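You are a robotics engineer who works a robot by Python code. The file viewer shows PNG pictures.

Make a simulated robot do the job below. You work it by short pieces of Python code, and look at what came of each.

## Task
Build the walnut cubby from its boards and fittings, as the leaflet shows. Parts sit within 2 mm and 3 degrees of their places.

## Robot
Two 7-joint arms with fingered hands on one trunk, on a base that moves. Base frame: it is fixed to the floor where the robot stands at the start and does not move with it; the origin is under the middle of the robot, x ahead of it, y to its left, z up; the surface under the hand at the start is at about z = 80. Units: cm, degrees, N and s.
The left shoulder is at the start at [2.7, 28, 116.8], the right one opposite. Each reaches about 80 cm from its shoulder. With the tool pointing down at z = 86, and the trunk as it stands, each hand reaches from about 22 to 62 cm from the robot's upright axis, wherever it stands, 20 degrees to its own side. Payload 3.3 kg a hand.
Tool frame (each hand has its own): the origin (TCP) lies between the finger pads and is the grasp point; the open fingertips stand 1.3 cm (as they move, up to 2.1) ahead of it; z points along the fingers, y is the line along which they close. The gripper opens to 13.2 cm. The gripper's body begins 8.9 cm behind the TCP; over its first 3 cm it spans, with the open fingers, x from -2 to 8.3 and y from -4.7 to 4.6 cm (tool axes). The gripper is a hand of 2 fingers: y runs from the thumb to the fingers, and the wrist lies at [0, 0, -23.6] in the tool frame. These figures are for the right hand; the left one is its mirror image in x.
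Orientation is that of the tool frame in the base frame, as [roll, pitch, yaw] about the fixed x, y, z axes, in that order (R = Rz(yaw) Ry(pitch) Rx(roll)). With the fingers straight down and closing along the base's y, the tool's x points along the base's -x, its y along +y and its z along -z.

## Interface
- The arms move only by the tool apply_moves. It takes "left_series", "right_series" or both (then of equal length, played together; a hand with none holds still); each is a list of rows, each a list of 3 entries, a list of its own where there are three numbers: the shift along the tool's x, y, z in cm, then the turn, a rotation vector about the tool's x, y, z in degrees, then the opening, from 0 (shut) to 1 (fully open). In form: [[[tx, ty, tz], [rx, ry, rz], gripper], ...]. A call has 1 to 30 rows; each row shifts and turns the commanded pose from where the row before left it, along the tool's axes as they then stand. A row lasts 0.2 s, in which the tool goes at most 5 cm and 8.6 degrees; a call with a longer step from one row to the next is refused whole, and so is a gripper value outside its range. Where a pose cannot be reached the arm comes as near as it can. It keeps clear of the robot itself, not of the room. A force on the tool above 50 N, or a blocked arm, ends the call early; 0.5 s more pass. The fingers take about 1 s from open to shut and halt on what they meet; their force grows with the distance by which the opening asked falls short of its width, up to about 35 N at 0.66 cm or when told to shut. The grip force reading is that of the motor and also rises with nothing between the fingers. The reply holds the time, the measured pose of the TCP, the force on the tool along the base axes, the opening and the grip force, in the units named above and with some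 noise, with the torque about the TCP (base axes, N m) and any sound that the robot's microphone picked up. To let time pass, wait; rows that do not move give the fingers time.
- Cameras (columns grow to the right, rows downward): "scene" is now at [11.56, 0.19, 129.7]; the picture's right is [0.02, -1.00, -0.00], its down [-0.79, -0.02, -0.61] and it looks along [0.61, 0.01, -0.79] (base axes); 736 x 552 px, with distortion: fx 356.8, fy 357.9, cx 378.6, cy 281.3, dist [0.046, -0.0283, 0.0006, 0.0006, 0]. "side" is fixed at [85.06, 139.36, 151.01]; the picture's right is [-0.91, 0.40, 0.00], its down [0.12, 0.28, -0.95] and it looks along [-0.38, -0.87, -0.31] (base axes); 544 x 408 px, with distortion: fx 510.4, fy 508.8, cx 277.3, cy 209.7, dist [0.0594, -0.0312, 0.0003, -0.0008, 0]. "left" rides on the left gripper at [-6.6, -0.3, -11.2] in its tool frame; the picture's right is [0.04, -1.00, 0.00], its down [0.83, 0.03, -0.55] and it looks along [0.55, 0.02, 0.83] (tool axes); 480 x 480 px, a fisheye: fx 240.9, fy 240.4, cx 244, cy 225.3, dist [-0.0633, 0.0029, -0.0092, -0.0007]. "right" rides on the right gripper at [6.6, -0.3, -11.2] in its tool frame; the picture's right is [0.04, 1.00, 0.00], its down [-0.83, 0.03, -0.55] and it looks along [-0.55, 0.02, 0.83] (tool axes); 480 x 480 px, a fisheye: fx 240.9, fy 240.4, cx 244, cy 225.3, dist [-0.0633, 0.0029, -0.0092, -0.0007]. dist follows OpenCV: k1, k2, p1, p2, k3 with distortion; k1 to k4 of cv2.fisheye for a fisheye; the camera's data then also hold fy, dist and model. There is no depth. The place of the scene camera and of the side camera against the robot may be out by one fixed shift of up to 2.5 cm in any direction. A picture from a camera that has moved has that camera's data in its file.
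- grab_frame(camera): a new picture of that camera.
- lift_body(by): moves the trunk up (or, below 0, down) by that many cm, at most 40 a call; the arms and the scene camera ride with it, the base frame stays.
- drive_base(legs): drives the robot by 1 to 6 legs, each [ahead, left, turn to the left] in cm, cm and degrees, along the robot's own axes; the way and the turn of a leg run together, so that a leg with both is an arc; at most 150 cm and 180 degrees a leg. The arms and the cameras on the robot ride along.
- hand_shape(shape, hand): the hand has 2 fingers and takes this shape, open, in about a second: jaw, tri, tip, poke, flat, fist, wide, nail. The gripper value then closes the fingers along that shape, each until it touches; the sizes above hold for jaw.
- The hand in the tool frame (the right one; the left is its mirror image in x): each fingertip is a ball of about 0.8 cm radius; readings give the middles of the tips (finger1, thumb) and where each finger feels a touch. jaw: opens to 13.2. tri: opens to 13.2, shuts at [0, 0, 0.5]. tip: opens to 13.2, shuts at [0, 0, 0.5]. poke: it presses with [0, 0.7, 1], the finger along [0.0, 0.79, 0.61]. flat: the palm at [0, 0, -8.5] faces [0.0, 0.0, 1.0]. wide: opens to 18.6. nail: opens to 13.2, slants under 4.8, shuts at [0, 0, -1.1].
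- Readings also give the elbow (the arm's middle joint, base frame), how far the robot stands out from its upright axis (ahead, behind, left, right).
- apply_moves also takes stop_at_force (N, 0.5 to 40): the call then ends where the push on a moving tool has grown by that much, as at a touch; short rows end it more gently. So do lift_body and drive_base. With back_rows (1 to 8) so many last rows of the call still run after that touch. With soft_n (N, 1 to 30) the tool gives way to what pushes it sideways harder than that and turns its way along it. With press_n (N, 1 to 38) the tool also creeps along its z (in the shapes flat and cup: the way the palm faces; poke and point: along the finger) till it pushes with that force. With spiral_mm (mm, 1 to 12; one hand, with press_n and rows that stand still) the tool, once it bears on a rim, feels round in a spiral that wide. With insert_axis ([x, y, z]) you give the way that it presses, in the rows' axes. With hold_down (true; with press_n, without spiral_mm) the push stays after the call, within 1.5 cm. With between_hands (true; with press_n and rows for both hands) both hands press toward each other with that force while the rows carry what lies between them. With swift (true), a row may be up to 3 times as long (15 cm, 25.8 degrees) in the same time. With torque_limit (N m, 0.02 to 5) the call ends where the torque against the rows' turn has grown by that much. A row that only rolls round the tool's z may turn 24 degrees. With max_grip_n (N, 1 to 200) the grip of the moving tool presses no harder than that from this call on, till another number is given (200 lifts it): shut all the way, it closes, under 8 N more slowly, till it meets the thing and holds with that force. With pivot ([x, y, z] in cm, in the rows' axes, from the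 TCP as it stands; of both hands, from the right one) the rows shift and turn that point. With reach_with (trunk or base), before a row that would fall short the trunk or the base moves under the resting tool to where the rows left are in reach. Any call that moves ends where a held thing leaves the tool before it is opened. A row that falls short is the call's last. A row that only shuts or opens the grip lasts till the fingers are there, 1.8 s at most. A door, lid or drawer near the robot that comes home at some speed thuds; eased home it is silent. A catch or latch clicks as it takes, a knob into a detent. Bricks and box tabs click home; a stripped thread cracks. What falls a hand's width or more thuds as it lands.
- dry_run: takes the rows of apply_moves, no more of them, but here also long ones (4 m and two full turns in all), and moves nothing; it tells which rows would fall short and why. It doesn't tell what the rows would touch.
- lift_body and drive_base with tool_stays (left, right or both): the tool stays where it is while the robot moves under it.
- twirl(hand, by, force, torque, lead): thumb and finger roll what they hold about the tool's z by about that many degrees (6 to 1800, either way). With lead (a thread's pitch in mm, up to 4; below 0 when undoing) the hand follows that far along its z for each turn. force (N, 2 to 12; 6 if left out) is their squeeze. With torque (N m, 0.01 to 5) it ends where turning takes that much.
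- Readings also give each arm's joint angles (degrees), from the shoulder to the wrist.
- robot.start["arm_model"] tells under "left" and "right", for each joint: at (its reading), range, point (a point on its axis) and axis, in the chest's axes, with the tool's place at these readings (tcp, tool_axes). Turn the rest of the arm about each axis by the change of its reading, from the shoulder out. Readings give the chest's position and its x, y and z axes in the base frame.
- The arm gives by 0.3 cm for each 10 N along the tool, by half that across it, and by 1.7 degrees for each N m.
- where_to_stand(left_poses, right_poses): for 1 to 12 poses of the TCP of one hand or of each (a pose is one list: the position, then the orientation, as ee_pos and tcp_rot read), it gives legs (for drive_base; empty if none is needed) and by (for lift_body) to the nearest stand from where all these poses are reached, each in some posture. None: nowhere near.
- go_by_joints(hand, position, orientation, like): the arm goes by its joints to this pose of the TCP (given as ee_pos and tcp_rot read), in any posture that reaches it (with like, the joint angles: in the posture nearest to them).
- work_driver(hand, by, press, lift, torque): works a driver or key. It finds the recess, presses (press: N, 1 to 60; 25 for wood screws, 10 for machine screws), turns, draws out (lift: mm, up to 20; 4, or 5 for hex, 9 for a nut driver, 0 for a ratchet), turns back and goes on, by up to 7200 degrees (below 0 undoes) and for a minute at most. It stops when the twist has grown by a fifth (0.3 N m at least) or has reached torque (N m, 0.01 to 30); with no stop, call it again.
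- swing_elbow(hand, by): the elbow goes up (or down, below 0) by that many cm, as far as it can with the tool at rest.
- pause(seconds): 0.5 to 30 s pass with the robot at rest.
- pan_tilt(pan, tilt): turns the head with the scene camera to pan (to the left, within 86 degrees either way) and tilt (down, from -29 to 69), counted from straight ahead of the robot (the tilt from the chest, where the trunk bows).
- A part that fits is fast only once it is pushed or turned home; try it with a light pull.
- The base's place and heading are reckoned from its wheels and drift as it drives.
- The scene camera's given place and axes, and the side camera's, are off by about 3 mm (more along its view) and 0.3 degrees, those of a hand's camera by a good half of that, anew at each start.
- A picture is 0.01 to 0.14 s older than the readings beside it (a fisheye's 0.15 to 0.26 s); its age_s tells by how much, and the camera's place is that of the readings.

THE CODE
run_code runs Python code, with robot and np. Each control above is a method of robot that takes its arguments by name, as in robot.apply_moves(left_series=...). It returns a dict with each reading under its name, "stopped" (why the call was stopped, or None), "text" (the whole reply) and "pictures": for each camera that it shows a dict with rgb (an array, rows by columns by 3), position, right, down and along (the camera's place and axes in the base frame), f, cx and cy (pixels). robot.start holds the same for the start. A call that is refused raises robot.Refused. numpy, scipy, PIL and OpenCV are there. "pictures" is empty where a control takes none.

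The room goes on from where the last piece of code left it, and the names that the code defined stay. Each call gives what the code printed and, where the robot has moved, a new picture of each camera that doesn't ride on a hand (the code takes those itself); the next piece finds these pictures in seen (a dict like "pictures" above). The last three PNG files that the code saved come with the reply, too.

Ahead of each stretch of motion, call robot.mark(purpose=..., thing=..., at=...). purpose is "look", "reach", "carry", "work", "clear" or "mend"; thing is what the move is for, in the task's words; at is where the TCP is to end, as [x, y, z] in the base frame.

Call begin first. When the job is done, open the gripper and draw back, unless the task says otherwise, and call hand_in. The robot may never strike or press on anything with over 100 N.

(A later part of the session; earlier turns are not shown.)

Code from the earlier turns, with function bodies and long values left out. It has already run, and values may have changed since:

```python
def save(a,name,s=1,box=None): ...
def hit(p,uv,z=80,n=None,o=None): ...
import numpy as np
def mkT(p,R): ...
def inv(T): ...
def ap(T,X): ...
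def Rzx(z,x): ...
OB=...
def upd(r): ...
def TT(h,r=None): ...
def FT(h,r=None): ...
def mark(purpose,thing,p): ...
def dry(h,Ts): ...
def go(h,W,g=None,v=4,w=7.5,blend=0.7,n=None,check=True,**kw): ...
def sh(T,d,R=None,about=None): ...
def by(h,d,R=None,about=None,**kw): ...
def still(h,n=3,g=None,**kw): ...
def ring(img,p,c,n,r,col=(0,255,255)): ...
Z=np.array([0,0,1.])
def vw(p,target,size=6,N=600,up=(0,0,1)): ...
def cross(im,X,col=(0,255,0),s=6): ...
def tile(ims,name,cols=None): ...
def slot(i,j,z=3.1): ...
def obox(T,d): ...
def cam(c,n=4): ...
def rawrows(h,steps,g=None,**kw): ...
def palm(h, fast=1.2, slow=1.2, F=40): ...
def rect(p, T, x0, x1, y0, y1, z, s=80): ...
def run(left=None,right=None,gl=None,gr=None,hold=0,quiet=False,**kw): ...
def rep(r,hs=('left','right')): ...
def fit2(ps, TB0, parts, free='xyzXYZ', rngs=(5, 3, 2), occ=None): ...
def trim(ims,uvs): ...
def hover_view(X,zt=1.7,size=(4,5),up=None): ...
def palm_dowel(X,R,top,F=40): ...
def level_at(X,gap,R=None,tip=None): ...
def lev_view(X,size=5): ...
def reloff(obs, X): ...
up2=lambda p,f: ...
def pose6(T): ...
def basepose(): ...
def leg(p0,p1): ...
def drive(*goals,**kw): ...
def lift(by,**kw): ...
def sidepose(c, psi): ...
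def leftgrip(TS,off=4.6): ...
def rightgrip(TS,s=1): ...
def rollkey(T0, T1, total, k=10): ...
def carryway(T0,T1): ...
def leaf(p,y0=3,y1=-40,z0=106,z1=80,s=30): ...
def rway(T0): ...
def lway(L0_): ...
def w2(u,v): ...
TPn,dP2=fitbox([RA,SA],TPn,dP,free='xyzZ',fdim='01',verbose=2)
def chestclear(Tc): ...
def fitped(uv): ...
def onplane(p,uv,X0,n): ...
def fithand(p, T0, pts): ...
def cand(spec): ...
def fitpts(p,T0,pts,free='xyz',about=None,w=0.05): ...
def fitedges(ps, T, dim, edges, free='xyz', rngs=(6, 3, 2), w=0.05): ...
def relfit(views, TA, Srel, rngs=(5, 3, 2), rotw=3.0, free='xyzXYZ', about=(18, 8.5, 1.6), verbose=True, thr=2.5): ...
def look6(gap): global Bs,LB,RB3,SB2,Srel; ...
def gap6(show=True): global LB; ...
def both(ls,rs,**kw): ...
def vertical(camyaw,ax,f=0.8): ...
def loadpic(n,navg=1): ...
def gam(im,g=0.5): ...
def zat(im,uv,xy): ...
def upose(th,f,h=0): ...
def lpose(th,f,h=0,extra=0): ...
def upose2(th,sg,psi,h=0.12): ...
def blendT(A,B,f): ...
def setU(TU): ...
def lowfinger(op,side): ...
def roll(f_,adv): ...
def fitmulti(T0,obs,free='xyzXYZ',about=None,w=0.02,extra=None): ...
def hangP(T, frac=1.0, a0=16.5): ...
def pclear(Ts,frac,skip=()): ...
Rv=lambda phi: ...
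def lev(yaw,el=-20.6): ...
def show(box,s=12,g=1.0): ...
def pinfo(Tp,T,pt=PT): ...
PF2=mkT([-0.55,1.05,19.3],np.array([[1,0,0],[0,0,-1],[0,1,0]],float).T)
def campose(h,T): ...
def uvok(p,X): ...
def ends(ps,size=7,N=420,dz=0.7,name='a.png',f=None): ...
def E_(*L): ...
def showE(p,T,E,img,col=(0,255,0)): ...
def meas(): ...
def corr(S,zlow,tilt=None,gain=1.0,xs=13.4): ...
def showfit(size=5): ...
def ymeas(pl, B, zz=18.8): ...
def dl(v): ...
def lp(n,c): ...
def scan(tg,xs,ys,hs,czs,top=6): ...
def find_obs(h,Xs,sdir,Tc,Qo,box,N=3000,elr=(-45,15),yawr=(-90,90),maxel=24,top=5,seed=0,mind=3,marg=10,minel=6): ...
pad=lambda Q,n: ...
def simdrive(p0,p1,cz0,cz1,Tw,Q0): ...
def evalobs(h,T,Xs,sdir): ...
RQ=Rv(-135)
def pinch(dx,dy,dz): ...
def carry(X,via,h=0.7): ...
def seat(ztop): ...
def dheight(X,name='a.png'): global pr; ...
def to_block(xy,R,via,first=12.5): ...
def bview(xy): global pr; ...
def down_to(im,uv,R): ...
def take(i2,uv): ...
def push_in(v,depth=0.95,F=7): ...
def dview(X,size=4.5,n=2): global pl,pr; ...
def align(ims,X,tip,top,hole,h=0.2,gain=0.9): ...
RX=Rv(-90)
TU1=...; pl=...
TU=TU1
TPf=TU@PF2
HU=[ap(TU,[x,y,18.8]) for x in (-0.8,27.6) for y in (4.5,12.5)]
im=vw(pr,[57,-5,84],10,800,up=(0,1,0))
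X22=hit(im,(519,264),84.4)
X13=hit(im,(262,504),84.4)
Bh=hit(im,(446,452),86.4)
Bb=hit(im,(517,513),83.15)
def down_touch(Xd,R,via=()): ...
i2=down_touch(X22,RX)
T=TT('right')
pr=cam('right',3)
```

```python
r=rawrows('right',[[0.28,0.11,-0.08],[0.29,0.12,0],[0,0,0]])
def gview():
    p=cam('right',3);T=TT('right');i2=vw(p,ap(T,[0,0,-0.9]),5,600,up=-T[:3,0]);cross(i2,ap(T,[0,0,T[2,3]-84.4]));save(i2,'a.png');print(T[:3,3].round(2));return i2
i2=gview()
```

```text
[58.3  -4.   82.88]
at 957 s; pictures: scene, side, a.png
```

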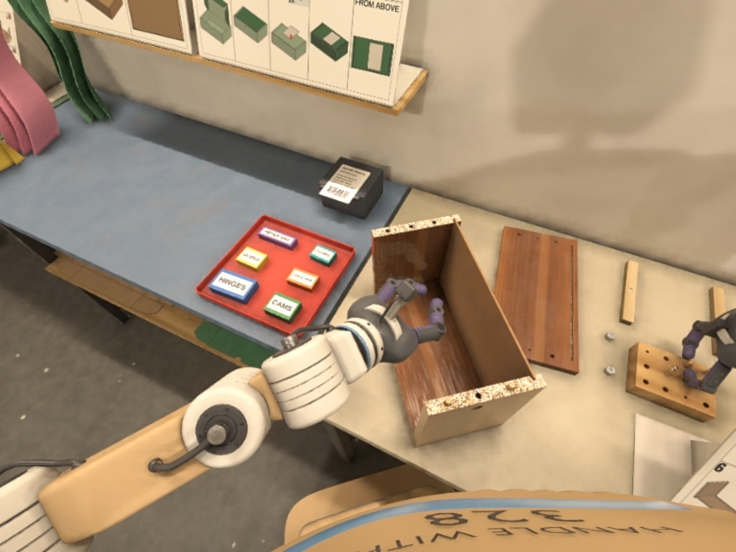

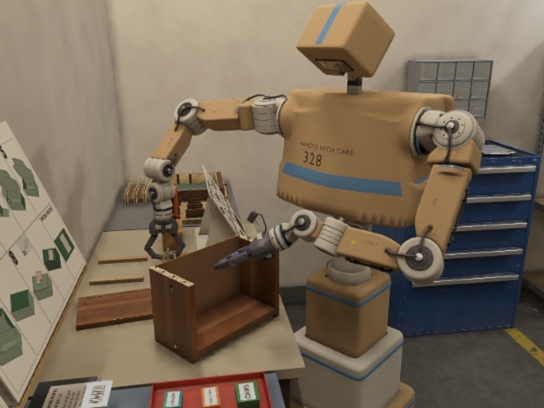

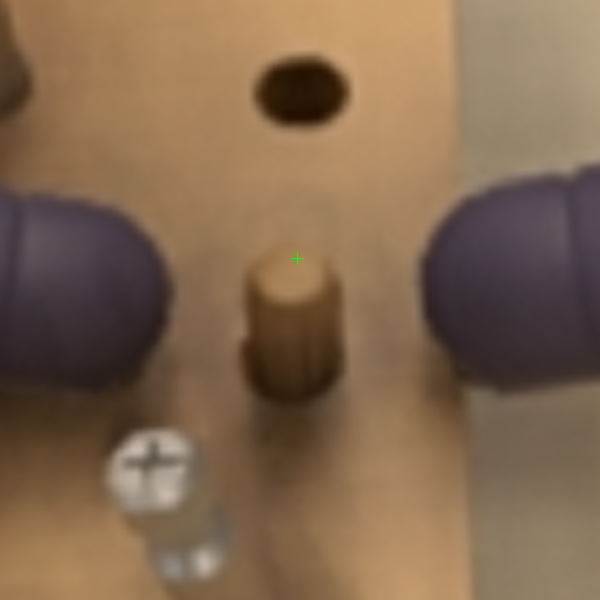

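```python
def take(i2,uvtop,uvbase):
    T=TT('right');t=ap(inv(T),hit(i2,uvtop,84.42));b=ap(inv(T),hit(i2,uvbase,83.18));print('top',t.round(2),'base',b.round(2));m_=(t+b)/2
    r=pinch(m_[0]*0.8,m_[1]*0.8,0)
    ok=r.get('right_touch') and all(x is not None for x in r['right_touch']) and r['right_opening']>0.25
    if ok: r=by('right',[0,0,4.4],v=1.2,check=False,quiet=True);print(r.get('right_touch'),r['right_opening'])
    p=cam('right',2);T=TT('right');im=vw(p,ap(T,[0,0,0]),5,600,up=-T[:3,0]);cross(im,ap(T,[0,0,1.45]));cross(im,ap(T,[0,0,-1.55]));save(im,'a.png')
    return ok
mark("carry","dowel",HU[3]+1.2*Z)
print(take(i2,(294,275),(292,366)))
```

```text
top [ 0.18  0.03 -1.54] base [ 0.29  0.09 -0.3 ]
touch [[-0.07, 0.3, -1.0], [-0.11, -0.38, -1.07]] 0.44 10.2 [58.31 -4.11 82.91]
[[-0.13, 0.24, -1.1], [-0.11, -0.41, -1.11]] 0.44
True
at 962 s; pictures: scene, side, a.png
```

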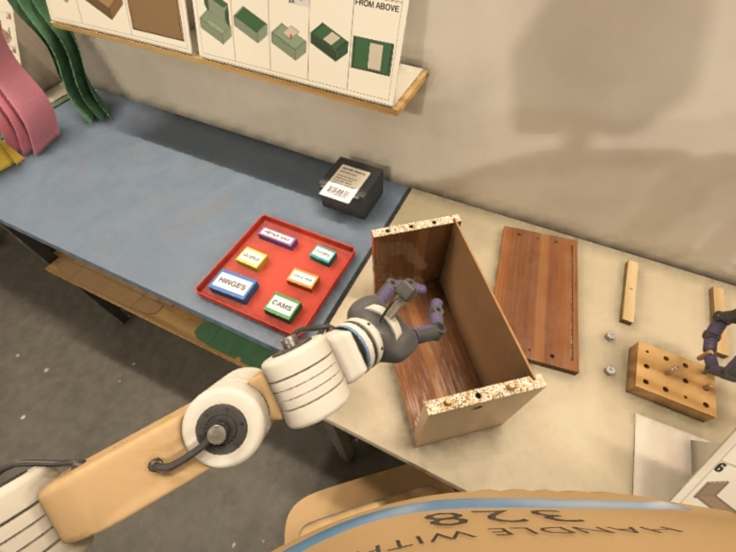

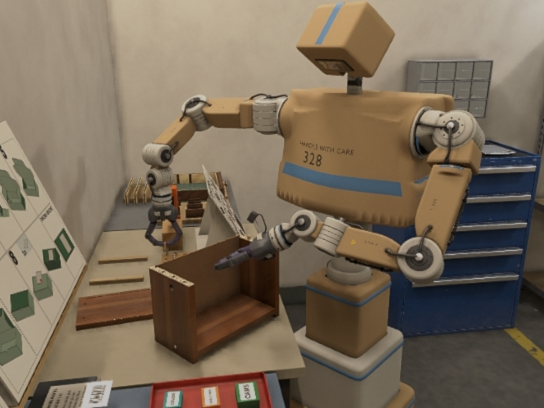

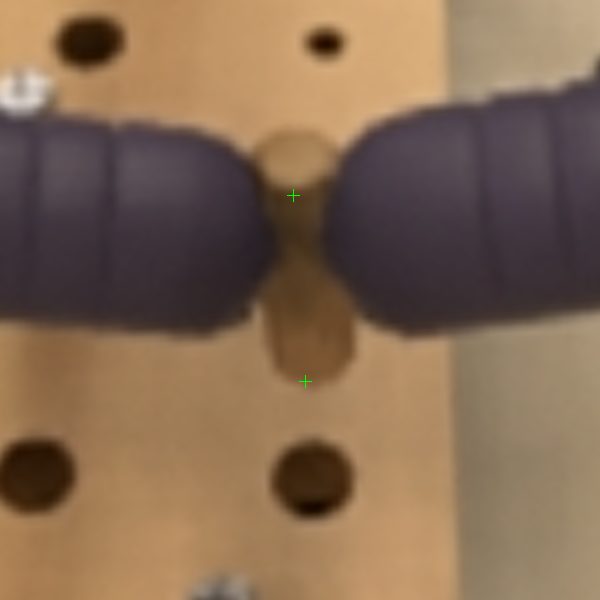

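```python
mark("mend","dowel",TT('right')[:3,3]-[0,0,4.4])
z0=TT('right')[2,3]
r=rawrows('right',[[0,0,0.8],[0,0,1.0],[0,0,0.6],[0,0,0.3],[0,0,0.3],[0,0,0.4],[0,0,0.4],[0,0,0.3],[0,0,0.2]],stop_at_force=3.5);print(z0-TT('right')[2,3],r['stopped'],r.get('right_touch'))
if z0-TT('right')[2,3]>3.8:
    r=rawrows('right',[[0,0,0],[-0.1,0,0],[-0.1,0,0],[0,0,0]],g=0.15)
i2=gview()
```

```text
4.27000000000001 None [[-0.11, 0.34, -1.13], [-0.13, -0.4, -1.08]]
[58.21 -3.94 82.95]
at 966 s; pictures: scene, side, a.png
```

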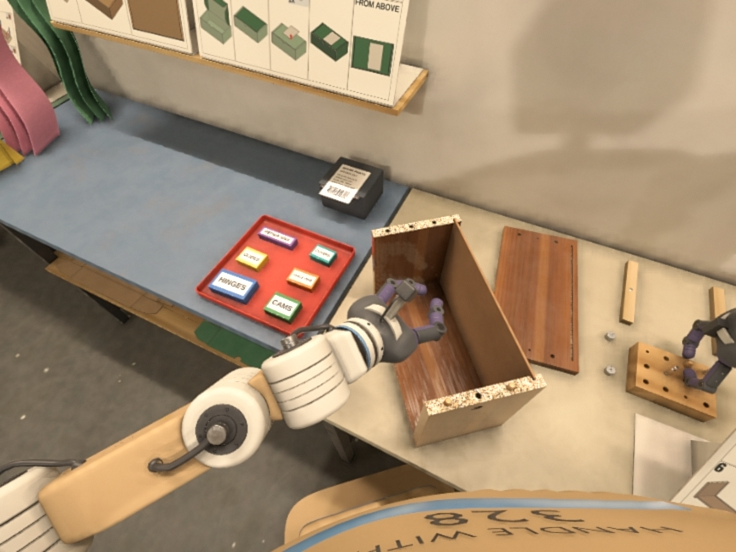

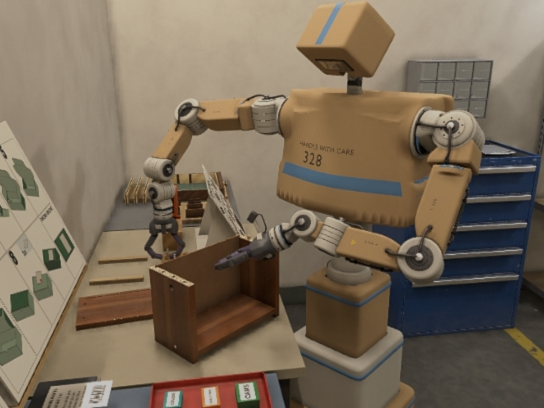

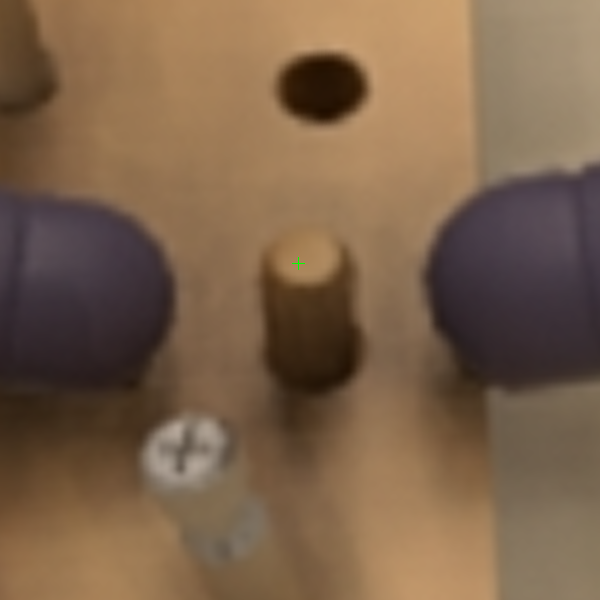

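```python
mark("carry","dowel",HU[3]+1.2*Z)
r=still('right',1,g=0,max_grip_n=10,quiet=True);r=upd(robot.pause(seconds=0.5));tc=r.get('right_touch');print(tc,r['right_opening'])
if tc and all(tc) and abs(tc[0][0]+tc[1][0])<0.16:
    T0=TT('right');DLT=np.array([0,-0.05,1.5])
    by('right',[0,0,4.2],v=1.4,check=False,quiet=True)
    Ts=carry(HU[3],[([61,12,100],0.4),([60,36,106],0.9)],h=0.7)
```

```text
[[0.02, 0.37, -0.99], [-0.05, -0.5, -1.12]] 0.38
sim right n 20 err 0.0@19 clear 4.8 bolt1@0 margin 1 j5@8 qend [  99.   -8. -118.   38.  -78.   28.  -41.]
held {'bolt1': (5.7, 0), 'Ul': (0.7, 17), 'Uback': (3.7, 12)}
arm-arm 6.4@19
every row is in reach
at 969 s; pictures: scene, side
```

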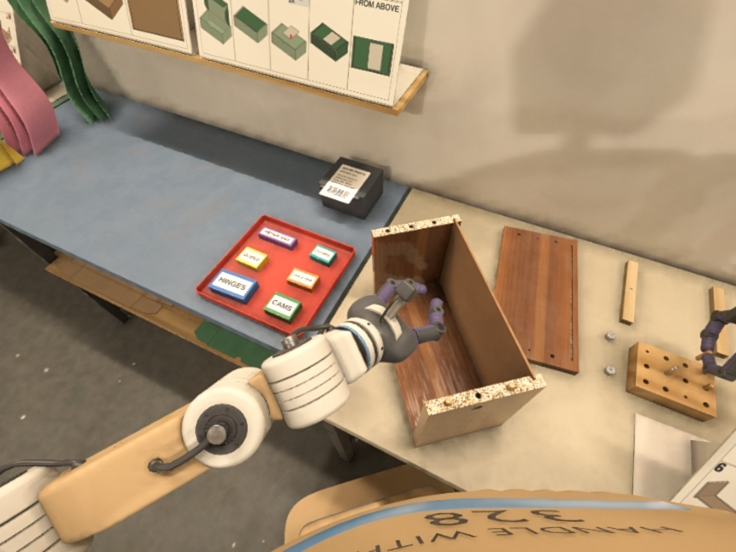

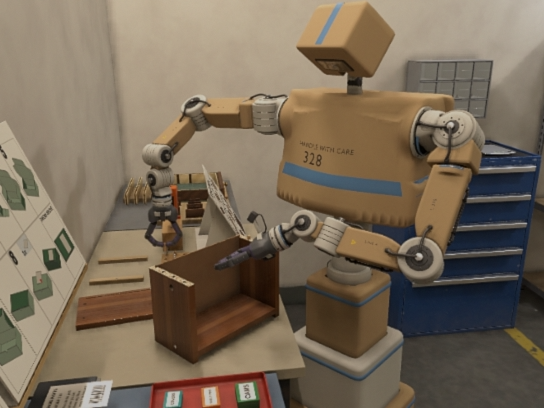

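```python
holeF=[vw(pl,HU[k]+1.5*Z,5.5,700) for k in (2,3)]
r=run(right=Ts,hold=1);ims=dview(HU[3],n=3)
```

```text
t 974.5 stopped: None chest z 131.05 {'right_touch': [[0.03, 0.2, -1.15], [-0.01, -0.53, -1.28]]}
  right p [ 52.38  49.87 102.  ] z [0.002, -0.005, -1.0] y [-0.796, -0.605, 0.002] F [ 0.3 -0.  -1.1] M [-0.01 -0.    0.02] open 0.36 gf 10.8 tips [[0.0, 0.75, -1.1], [-0.05, -1.08, -1.18]] q [104, -6, -125, 51, -69, 33, -30]
at 975 s; pictures: scene, side, a.png
```

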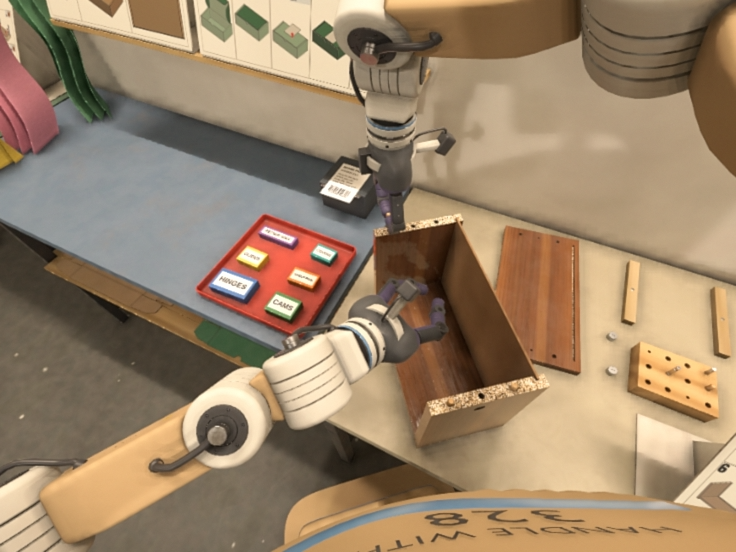

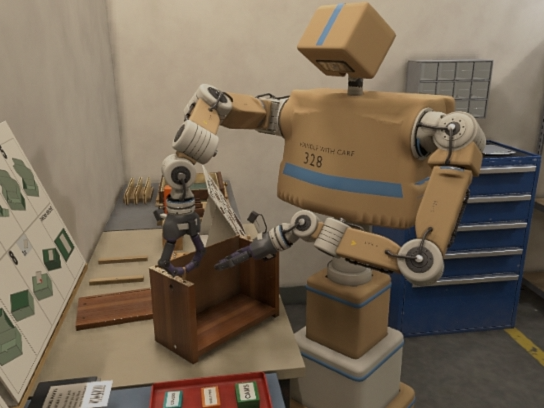

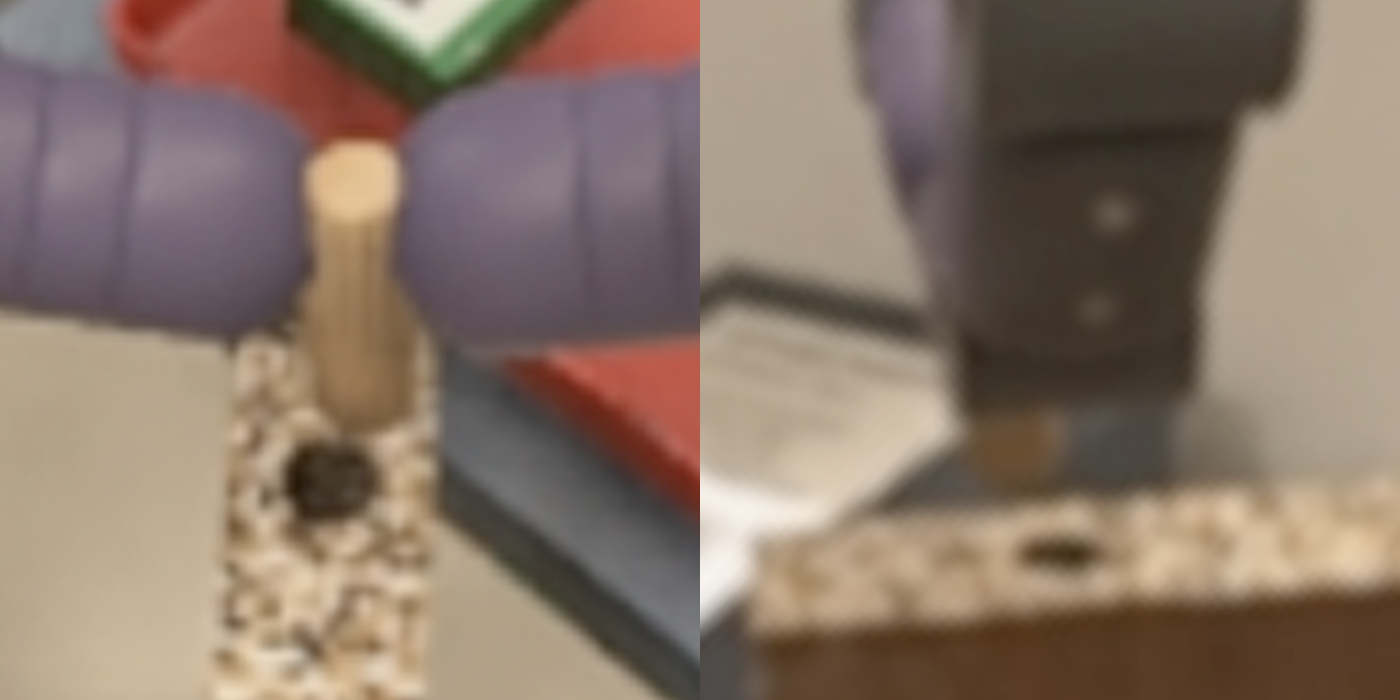

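```python
d=reloff([(ims[0],(366,394),(331,481)),(ims[1],(314,476),(362,553))],HU[3]+0.3*Z)
T=TT('right');v=T[:3,:3].T@(d+[0,0,0.2]);print(v)
r=rawrows('right',[v*0.6,v*0.4,[0,0,0]]);print(TT('right')[:3,3]-T[:3,3],r.get('right_touch'),r['right_opening'])
ims=dview(HU[3],n=3)
```

```text
offset [ 0.05 -0.46 -0.63] res [ 0.02 -0.04  0.04  0.02]
[0.39 0.23 0.44]
[-0.15 -0.33 -0.54] [[-0.06, 0.25, -1.09], [-0.01, -0.49, -1.15]] 0.36
at 975 s; pictures: scene, side, a.png
```

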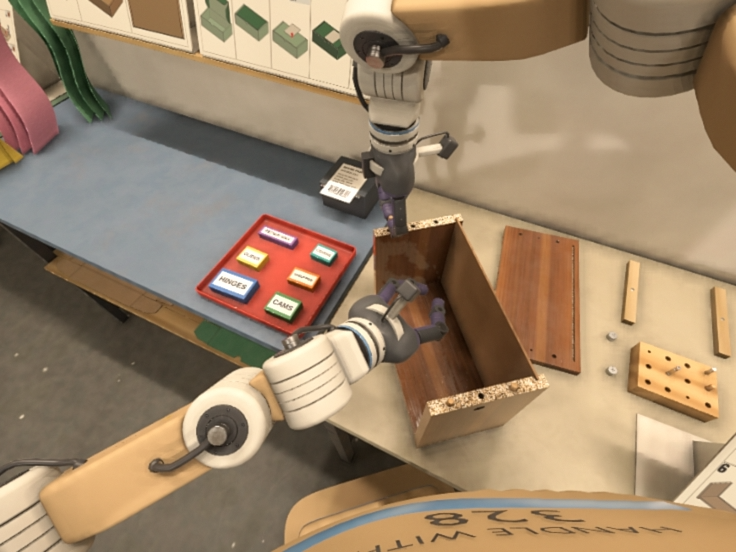

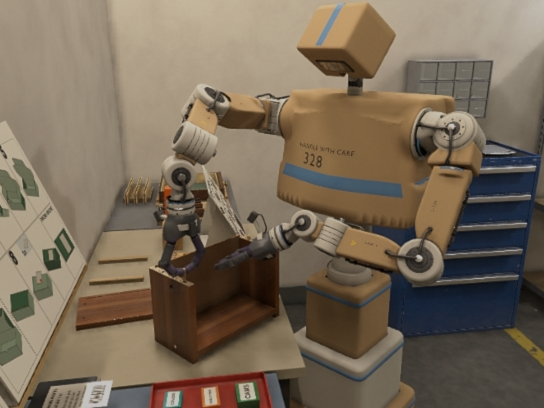

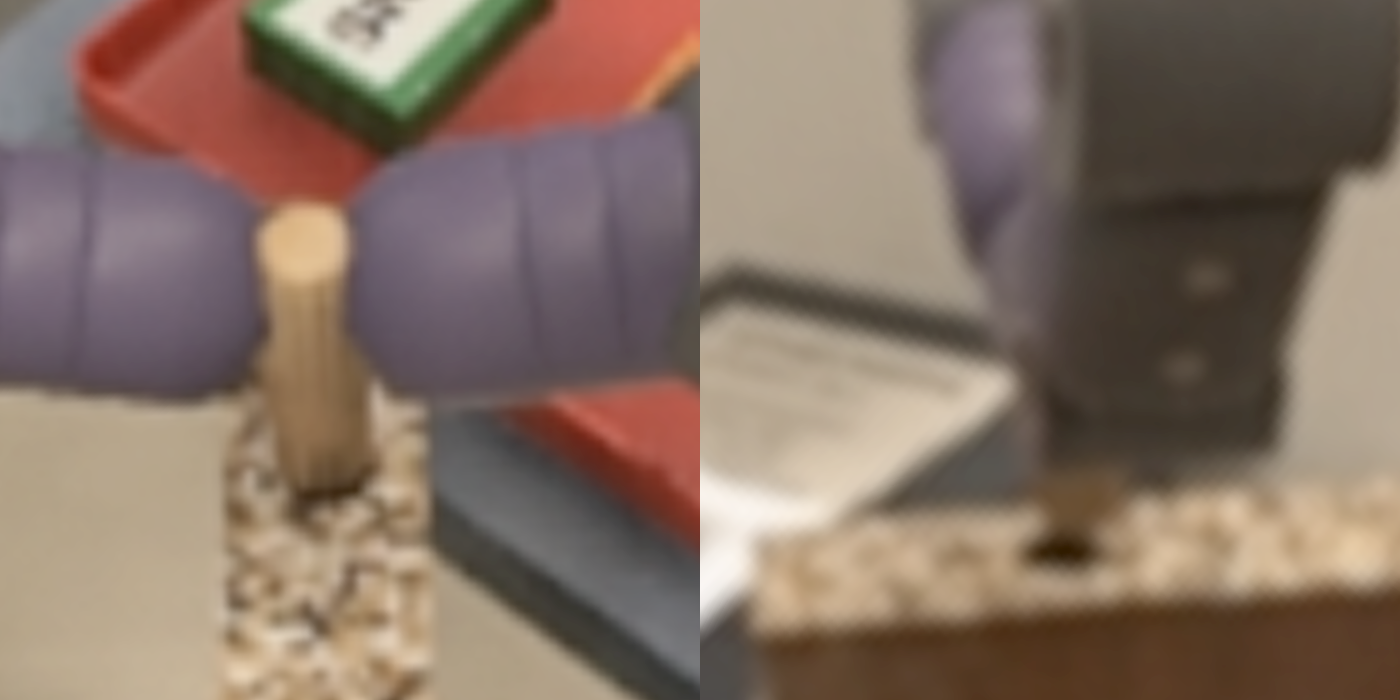

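```python
d=reloff([(ims[0],(325,455),(328,459)),(ims[1],(382,524),(362,553))],HU[3]+0.1*Z)
T=TT('right');v=T[:3,:3].T@(d*[0.9,0.9,0]+[0,0,-0.08]);print(v)
r=rawrows('right',[v,[0,0,0],[0,0,0]]);print(TT('right')[:3,3]-T[:3,3],r.get('right_touch'),r['right_opening'])
ims=dview(HU[3],n=3)
```

```text
offset [-0.06  0.13 -0.28] res [ 0.01 -0.02  0.02  0.01]
[-0.13 -0.03  0.08]
[ 0.14 -0.06 -0.07] [[0.03, 0.39, -1.11], [-0.01, -0.47, -1.33]] 0.36
at 976 s; pictures: scene, side, a.png
```

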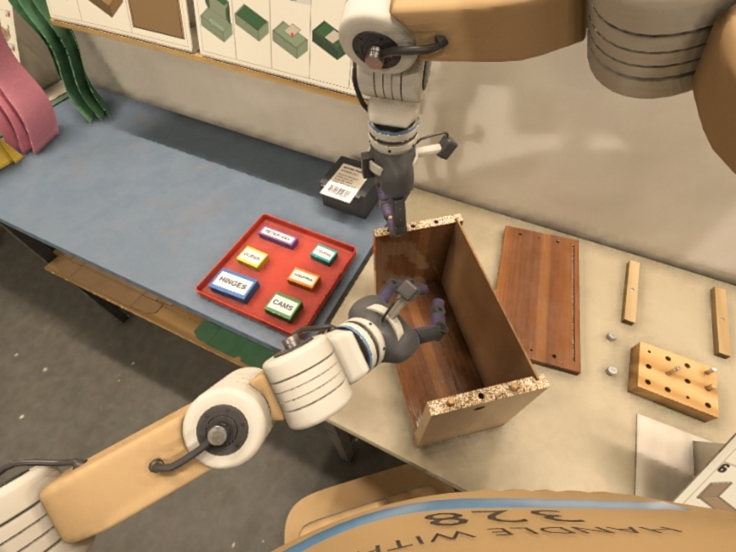

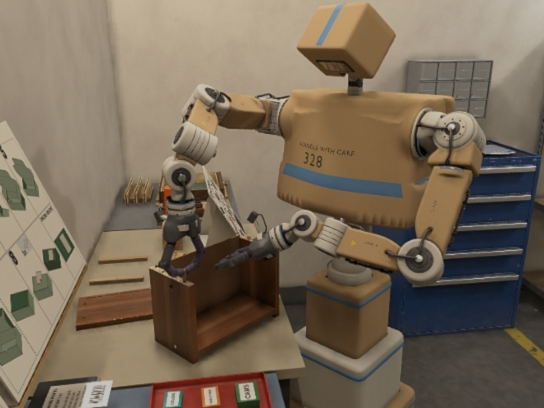

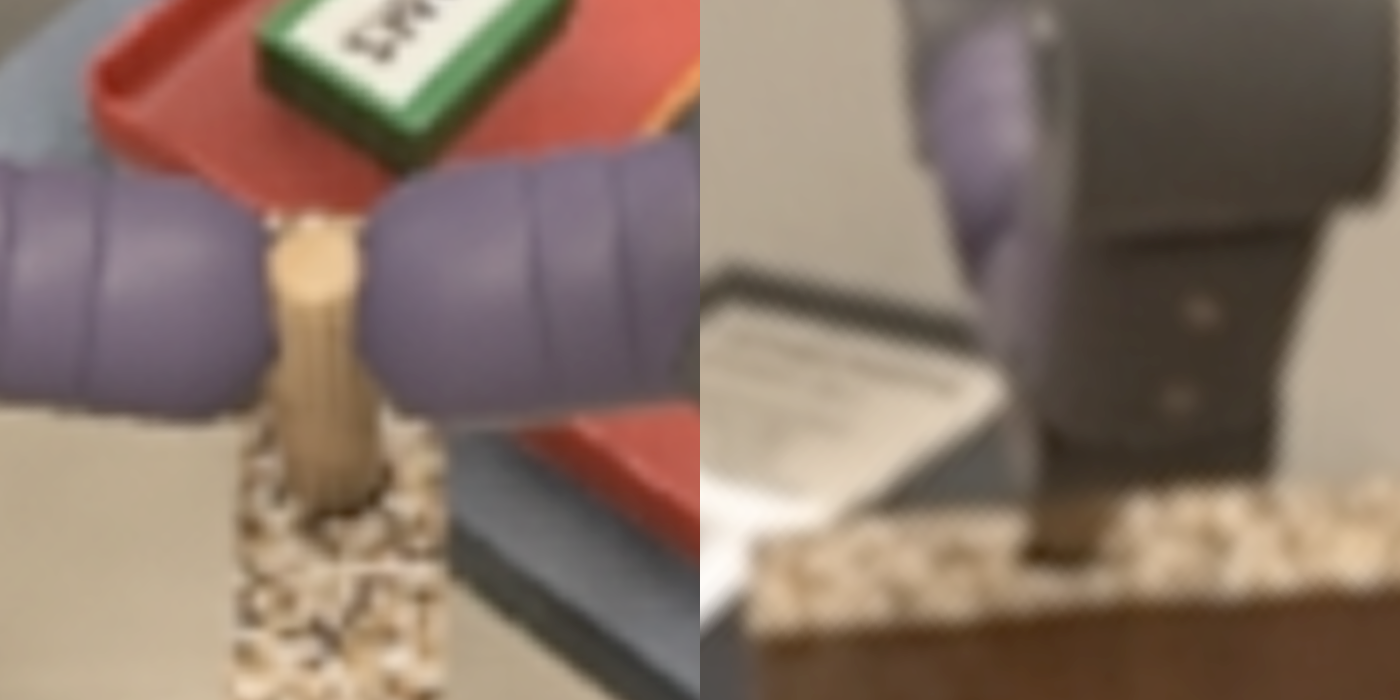

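```python
d=reloff([(ims[0],(335,473),(341,476)),(ims[1],(373,549),(362,553))],HU[3]+0.1*Z)
T=TT('right');v=T[:3,:3].T@d;print(v);z0=T[2,3]
mark("work","dowel",HU[3]+0.6*Z)
r=rawrows('right',[[v[0],v[1],-0.03],[0,0,0]]+[[0,0,0.1]]*7,stop_at_force=4)
print('went',round(z0-TT('right')[2,3],2),'F',FT('right')[0].round(1),r['stopped'] and 'stopped',r.get('right_touch'),r['right_opening'],TT('right')[:3,3].round(2))
ims=dview(HU[3],n=3)
```

```text
offset [ 0.01  0.08 -0.08] res [ 0.01 -0.03  0.03  0.02]
[-0.05 -0.06  0.08]
went 0.4 F [0.4 1.8 1.7] stopped [[-0.05, 0.17, -1.02], [-0.05, -0.51, -1.2]] 0.37 [ 52.31  49.58 100.99]
at 979 s; pictures: scene, side, a.png
```

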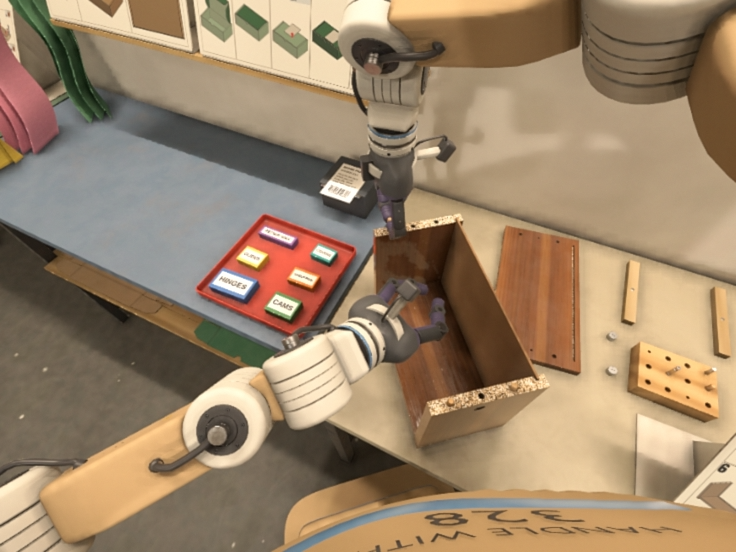

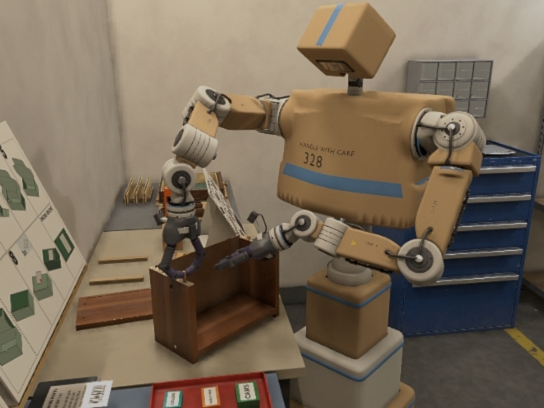

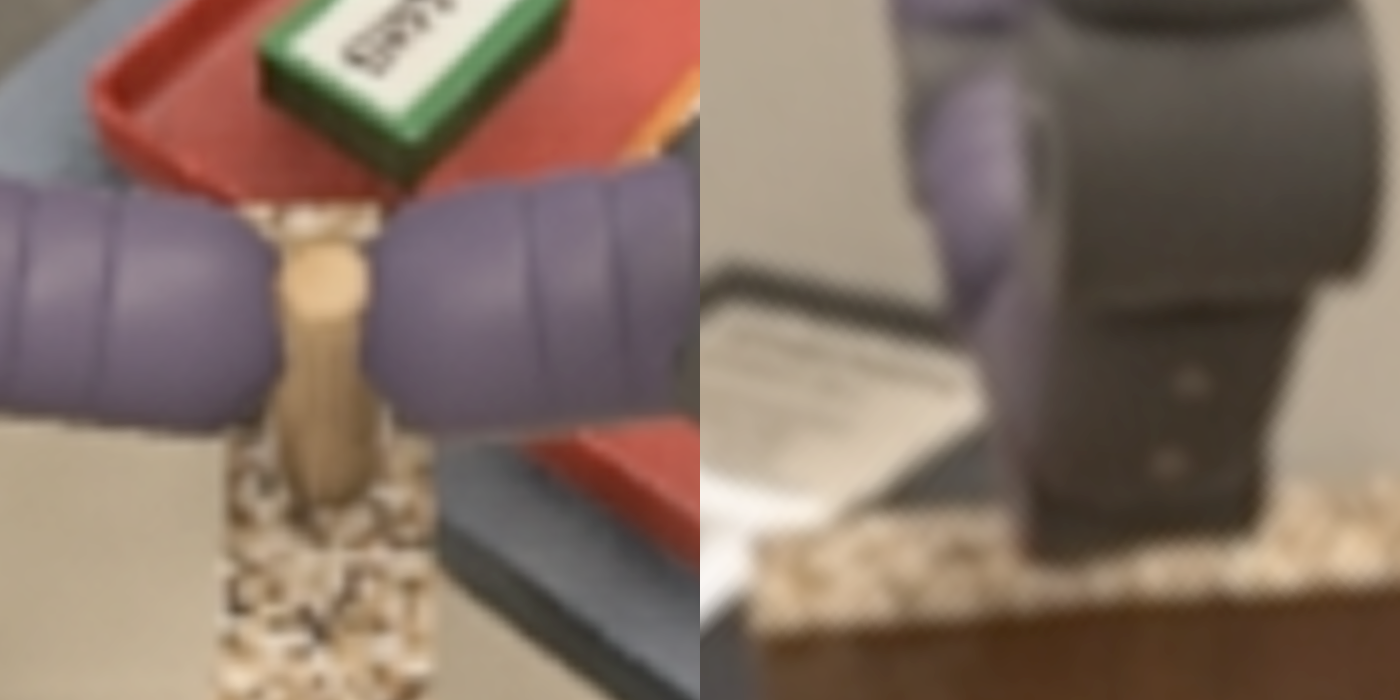

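```python
r=rawrows('right',[[0,0,0.1]]*3,stop_at_force=7);print(FT('right')[0].round(1),r.get('right_touch'),TT('right')[:3,3].round(2))
print(dry('right',[sh(TT('right'),[0,0,-k]) for k in (3,6,10.5)]).split('\n')[0])
p=seat(102.4);pr=cam('right',2)
tile([vw(p,HU[3]+1.5*Z,8,500),vw(pr,HU[3]+1.5*Z,8,500)],'a.png')
```

```text
[-0.2  1.1  5. ] [[-0.02, 0.15, -0.94], [0.01, -0.55, -1.12]] [ 52.27  49.78 100.97]
every row is in reach
ready [52.4  49.64 93.97] [ 0.4 -0.5  0.1]
at 982 s; pictures: scene, side, a.png
```

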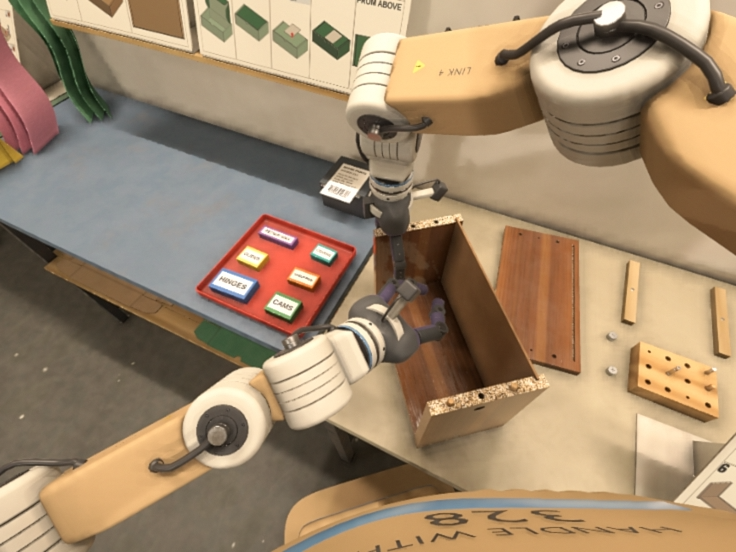

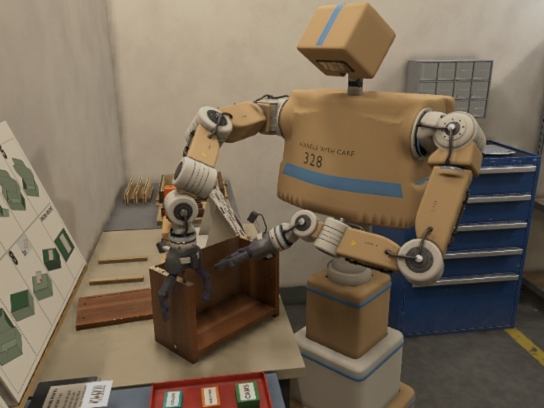

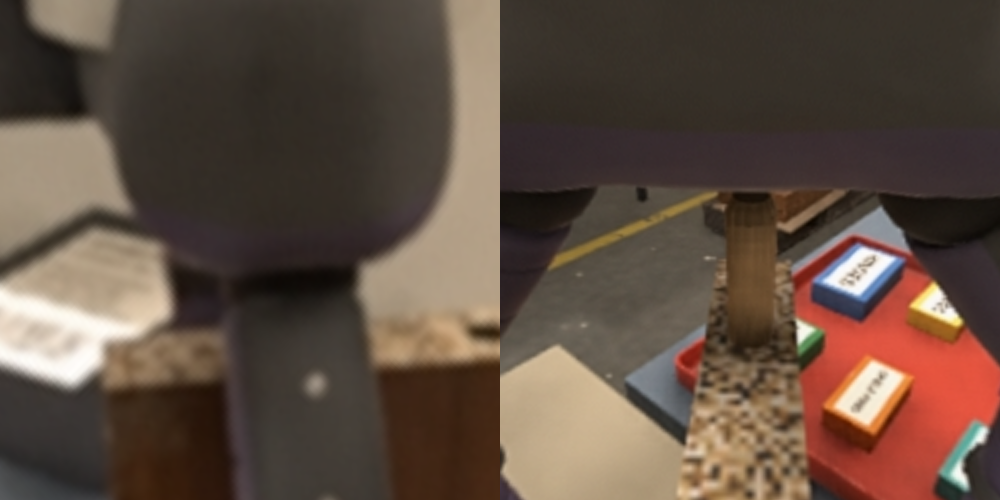

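```python
r=palm('right',fast=2.1,slow=2.0,F=40)
zt_=TT('right')[2,3]
if r['stopped'] and zt_<92.25:
    mark("reach","dowel",slot(1,3,0))
    r=to_block((55.25,-6.95),RQ,[([60,34,105],0.25),([60,10,99],0.75)])
    pl=cam('left',4);im=bview((55.25,-6.95));i2=vw(pl,HU[3]+0.5*Z,4,600)
    for h_ in (0,1.05): ring(i2['rgb'],i2,HU[3]+[0,0,h_-0.15],Z,0.4)
    tile([im,i2],'a.png')
```

```text
went 2.01 p [52.8  49.98 91.96] F [ 1.  -0.2  4.6] [-0.03  0.08  0.  ] stopped in row 26 (right hand): the force on the tool changed by as much as was asked; the commanded pose now lies on the row's line, as far along as the tool got
sim right n 21 err 0.0@1 clear 2.3 Ul@0 margin 6 j5@14 qend [ 103.  102. -132.   99.  -61.   -7.  -10.]
held {'block': (4.2, 16), 'bolt1': (3.5, 15), 'bolt2': (2.1, 16), 'Ul': (4.6, 0), 'Uback': (3.9, 2)}
arm-arm 4.8@1
every row is in reach
t 993.3 stopped: None chest z 130.94 {}
  right p [55.18 -6.97 87.68] z [-0.002, -0.002, -1.0] y [-0.71, 0.705, 0.0] F [-0.9  0.5 -0.2] M [-0.04 -0.03  0.03] open 1.97 gf 0.1 tips [[0.01, 1.82, -1.17], [0.12, -1.93, -1.13]] q [92, 100, -124, 100, -58, -6, -8]
at 993 s; pictures: scene, side, a.png
```

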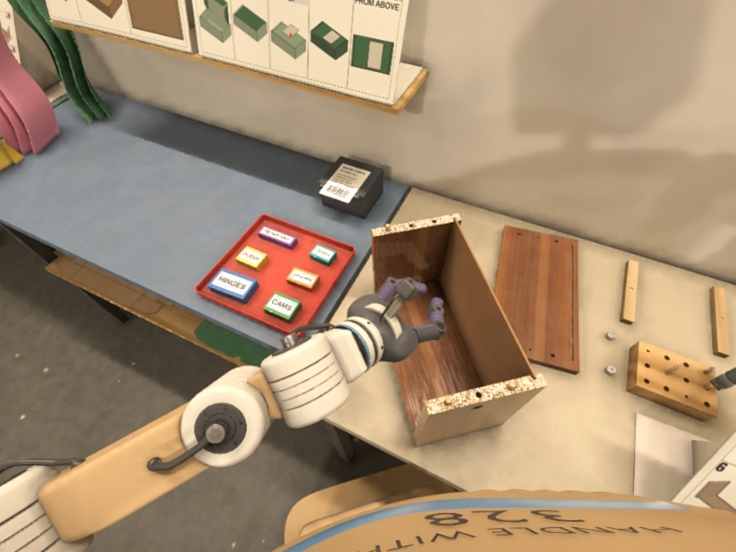

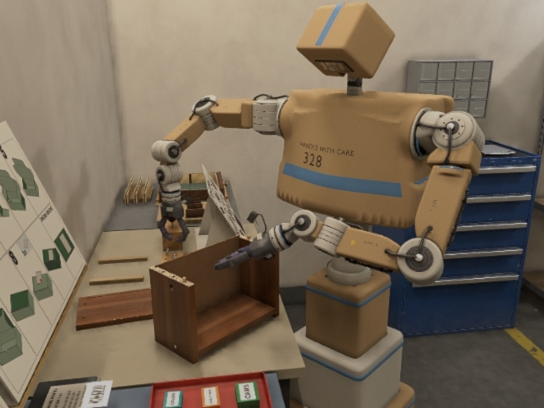

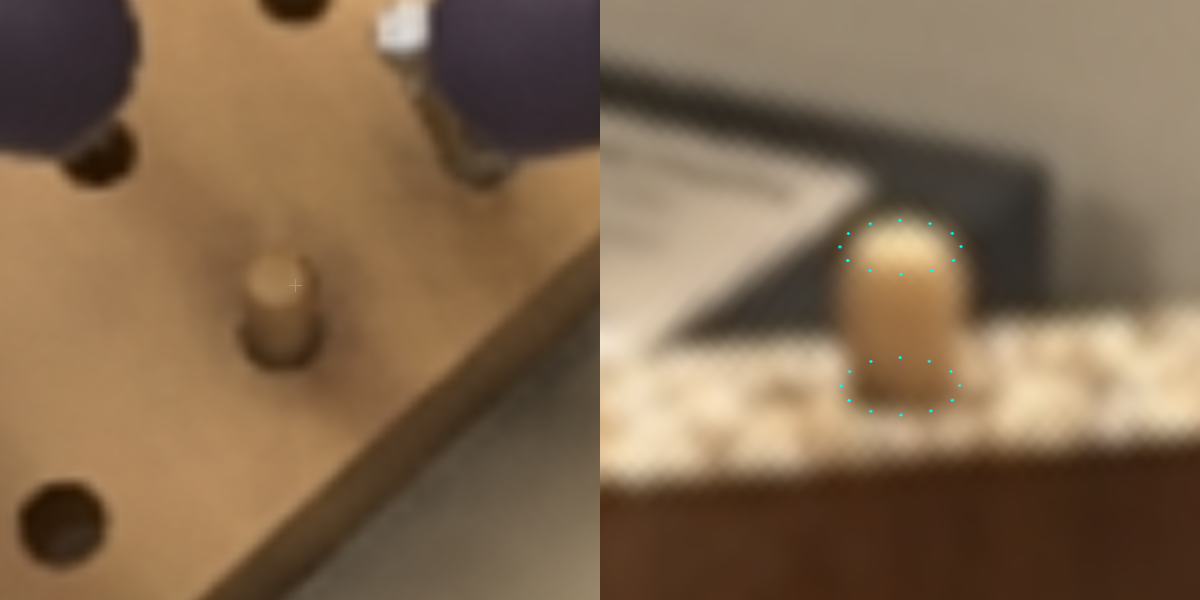

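```python
Xd=hit(im,(279,281),84.4);print(Xd)
r=go('right',mkT([Xd[0],Xd[1],83.1],RQ),v=1.5,hold=1,stop_at_force=4,quiet=True);print(r['stopped'],FT('right')[0])
i2=gview()
```

```text
[55.1  -6.83 84.4 ]
None [ 0.31 -0.04  0.1 ]
[55.12 -6.79 83.16]
at 996 s; pictures: scene, side, a.png
```

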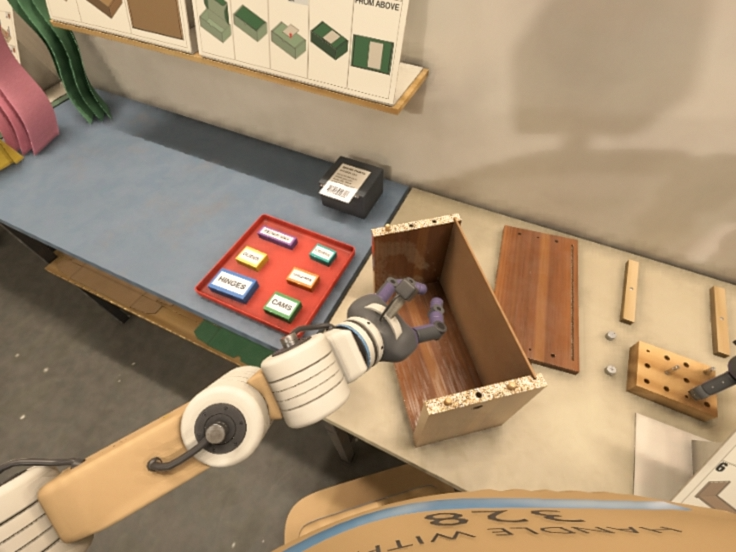

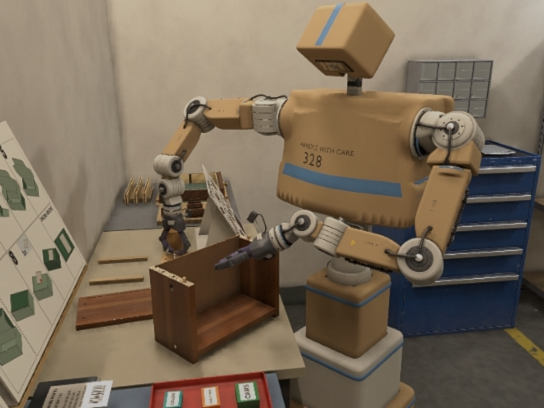

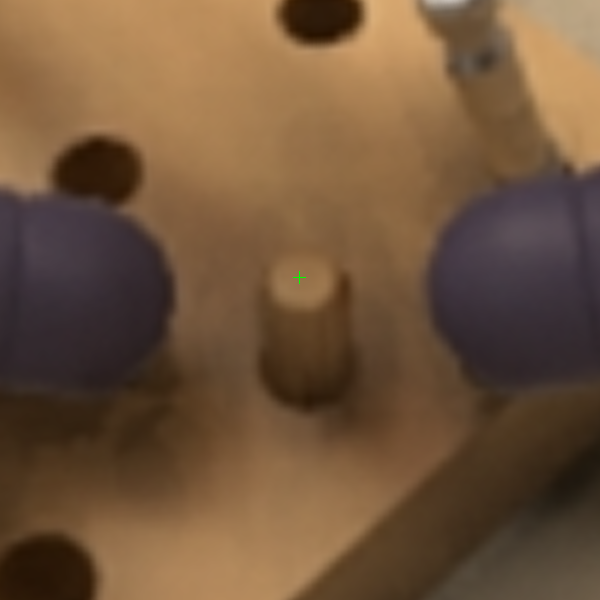

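```python
mark("carry","dowel",HU[2]+1.2*Z)
r=pinch(0.04,-0.02,0.18);tc=r.get('right_touch')
if tc and all(tc) and abs(tc[0][0]+tc[1][0])<0.17:
    DLT=np.array([-0.15,-0.15,1.55])
    by('right',[0,0,4.4],v=1.4,check=False,quiet=True)
    Ts=carry(HU[2],[([60,10,100],0.5),([61,33,106],0.95)],h=0.6)
    r=run(right=Ts,hold=1);ims=dview(HU[2],n=3)
```

```text
touch [[-0.14, 0.3, -1.05], [-0.13, -0.5, -1.22]] 0.49 10.3 [55.15 -6.84 83.01]
at 999 s; pictures: scene, side
```

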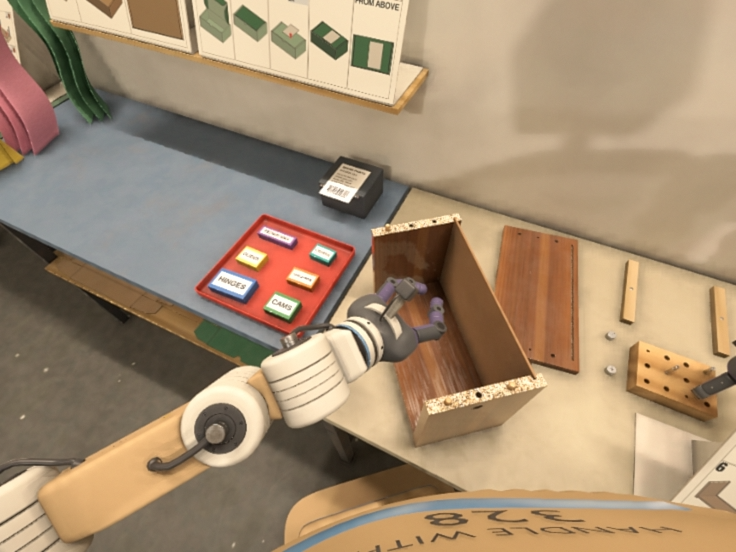

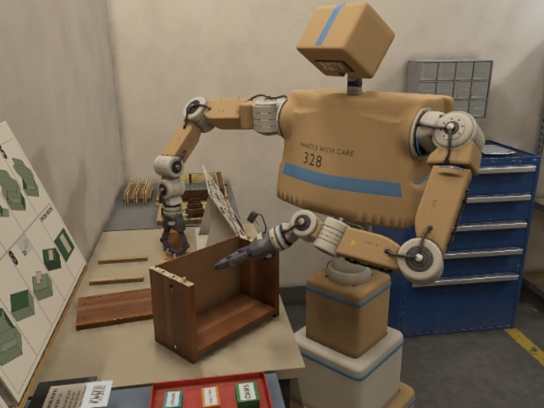

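```python
r=rawrows('right',[[0,0,0],[-0.1,0,0.03],[-0.1,0,0.03],[0,0,0]],g=0.12)
r=still('right',1,g=0,max_grip_n=10,quiet=True);r=upd(robot.pause(seconds=0.5));tc=r.get('right_touch');print(tc,r['right_opening'])
if tc and all(tc) and abs(tc[0][0]+tc[1][0])<0.17:
    DLT=np.array([-0.15,-0.15,1.5])
    by('right',[0,0,4.4],v=1.4,check=False,quiet=True)
    Ts=carry(HU[2],[([60,10,100],0.5),([61,33,106],0.95)],h=0.6)
    r=run(right=Ts,hold=1);ims=dview(HU[2],n=3)
```

```text
[[0.08, 0.32, -1.13], [0.1, -0.41, -1.2]] 0.41
at 1002 s; pictures: scene, side
```

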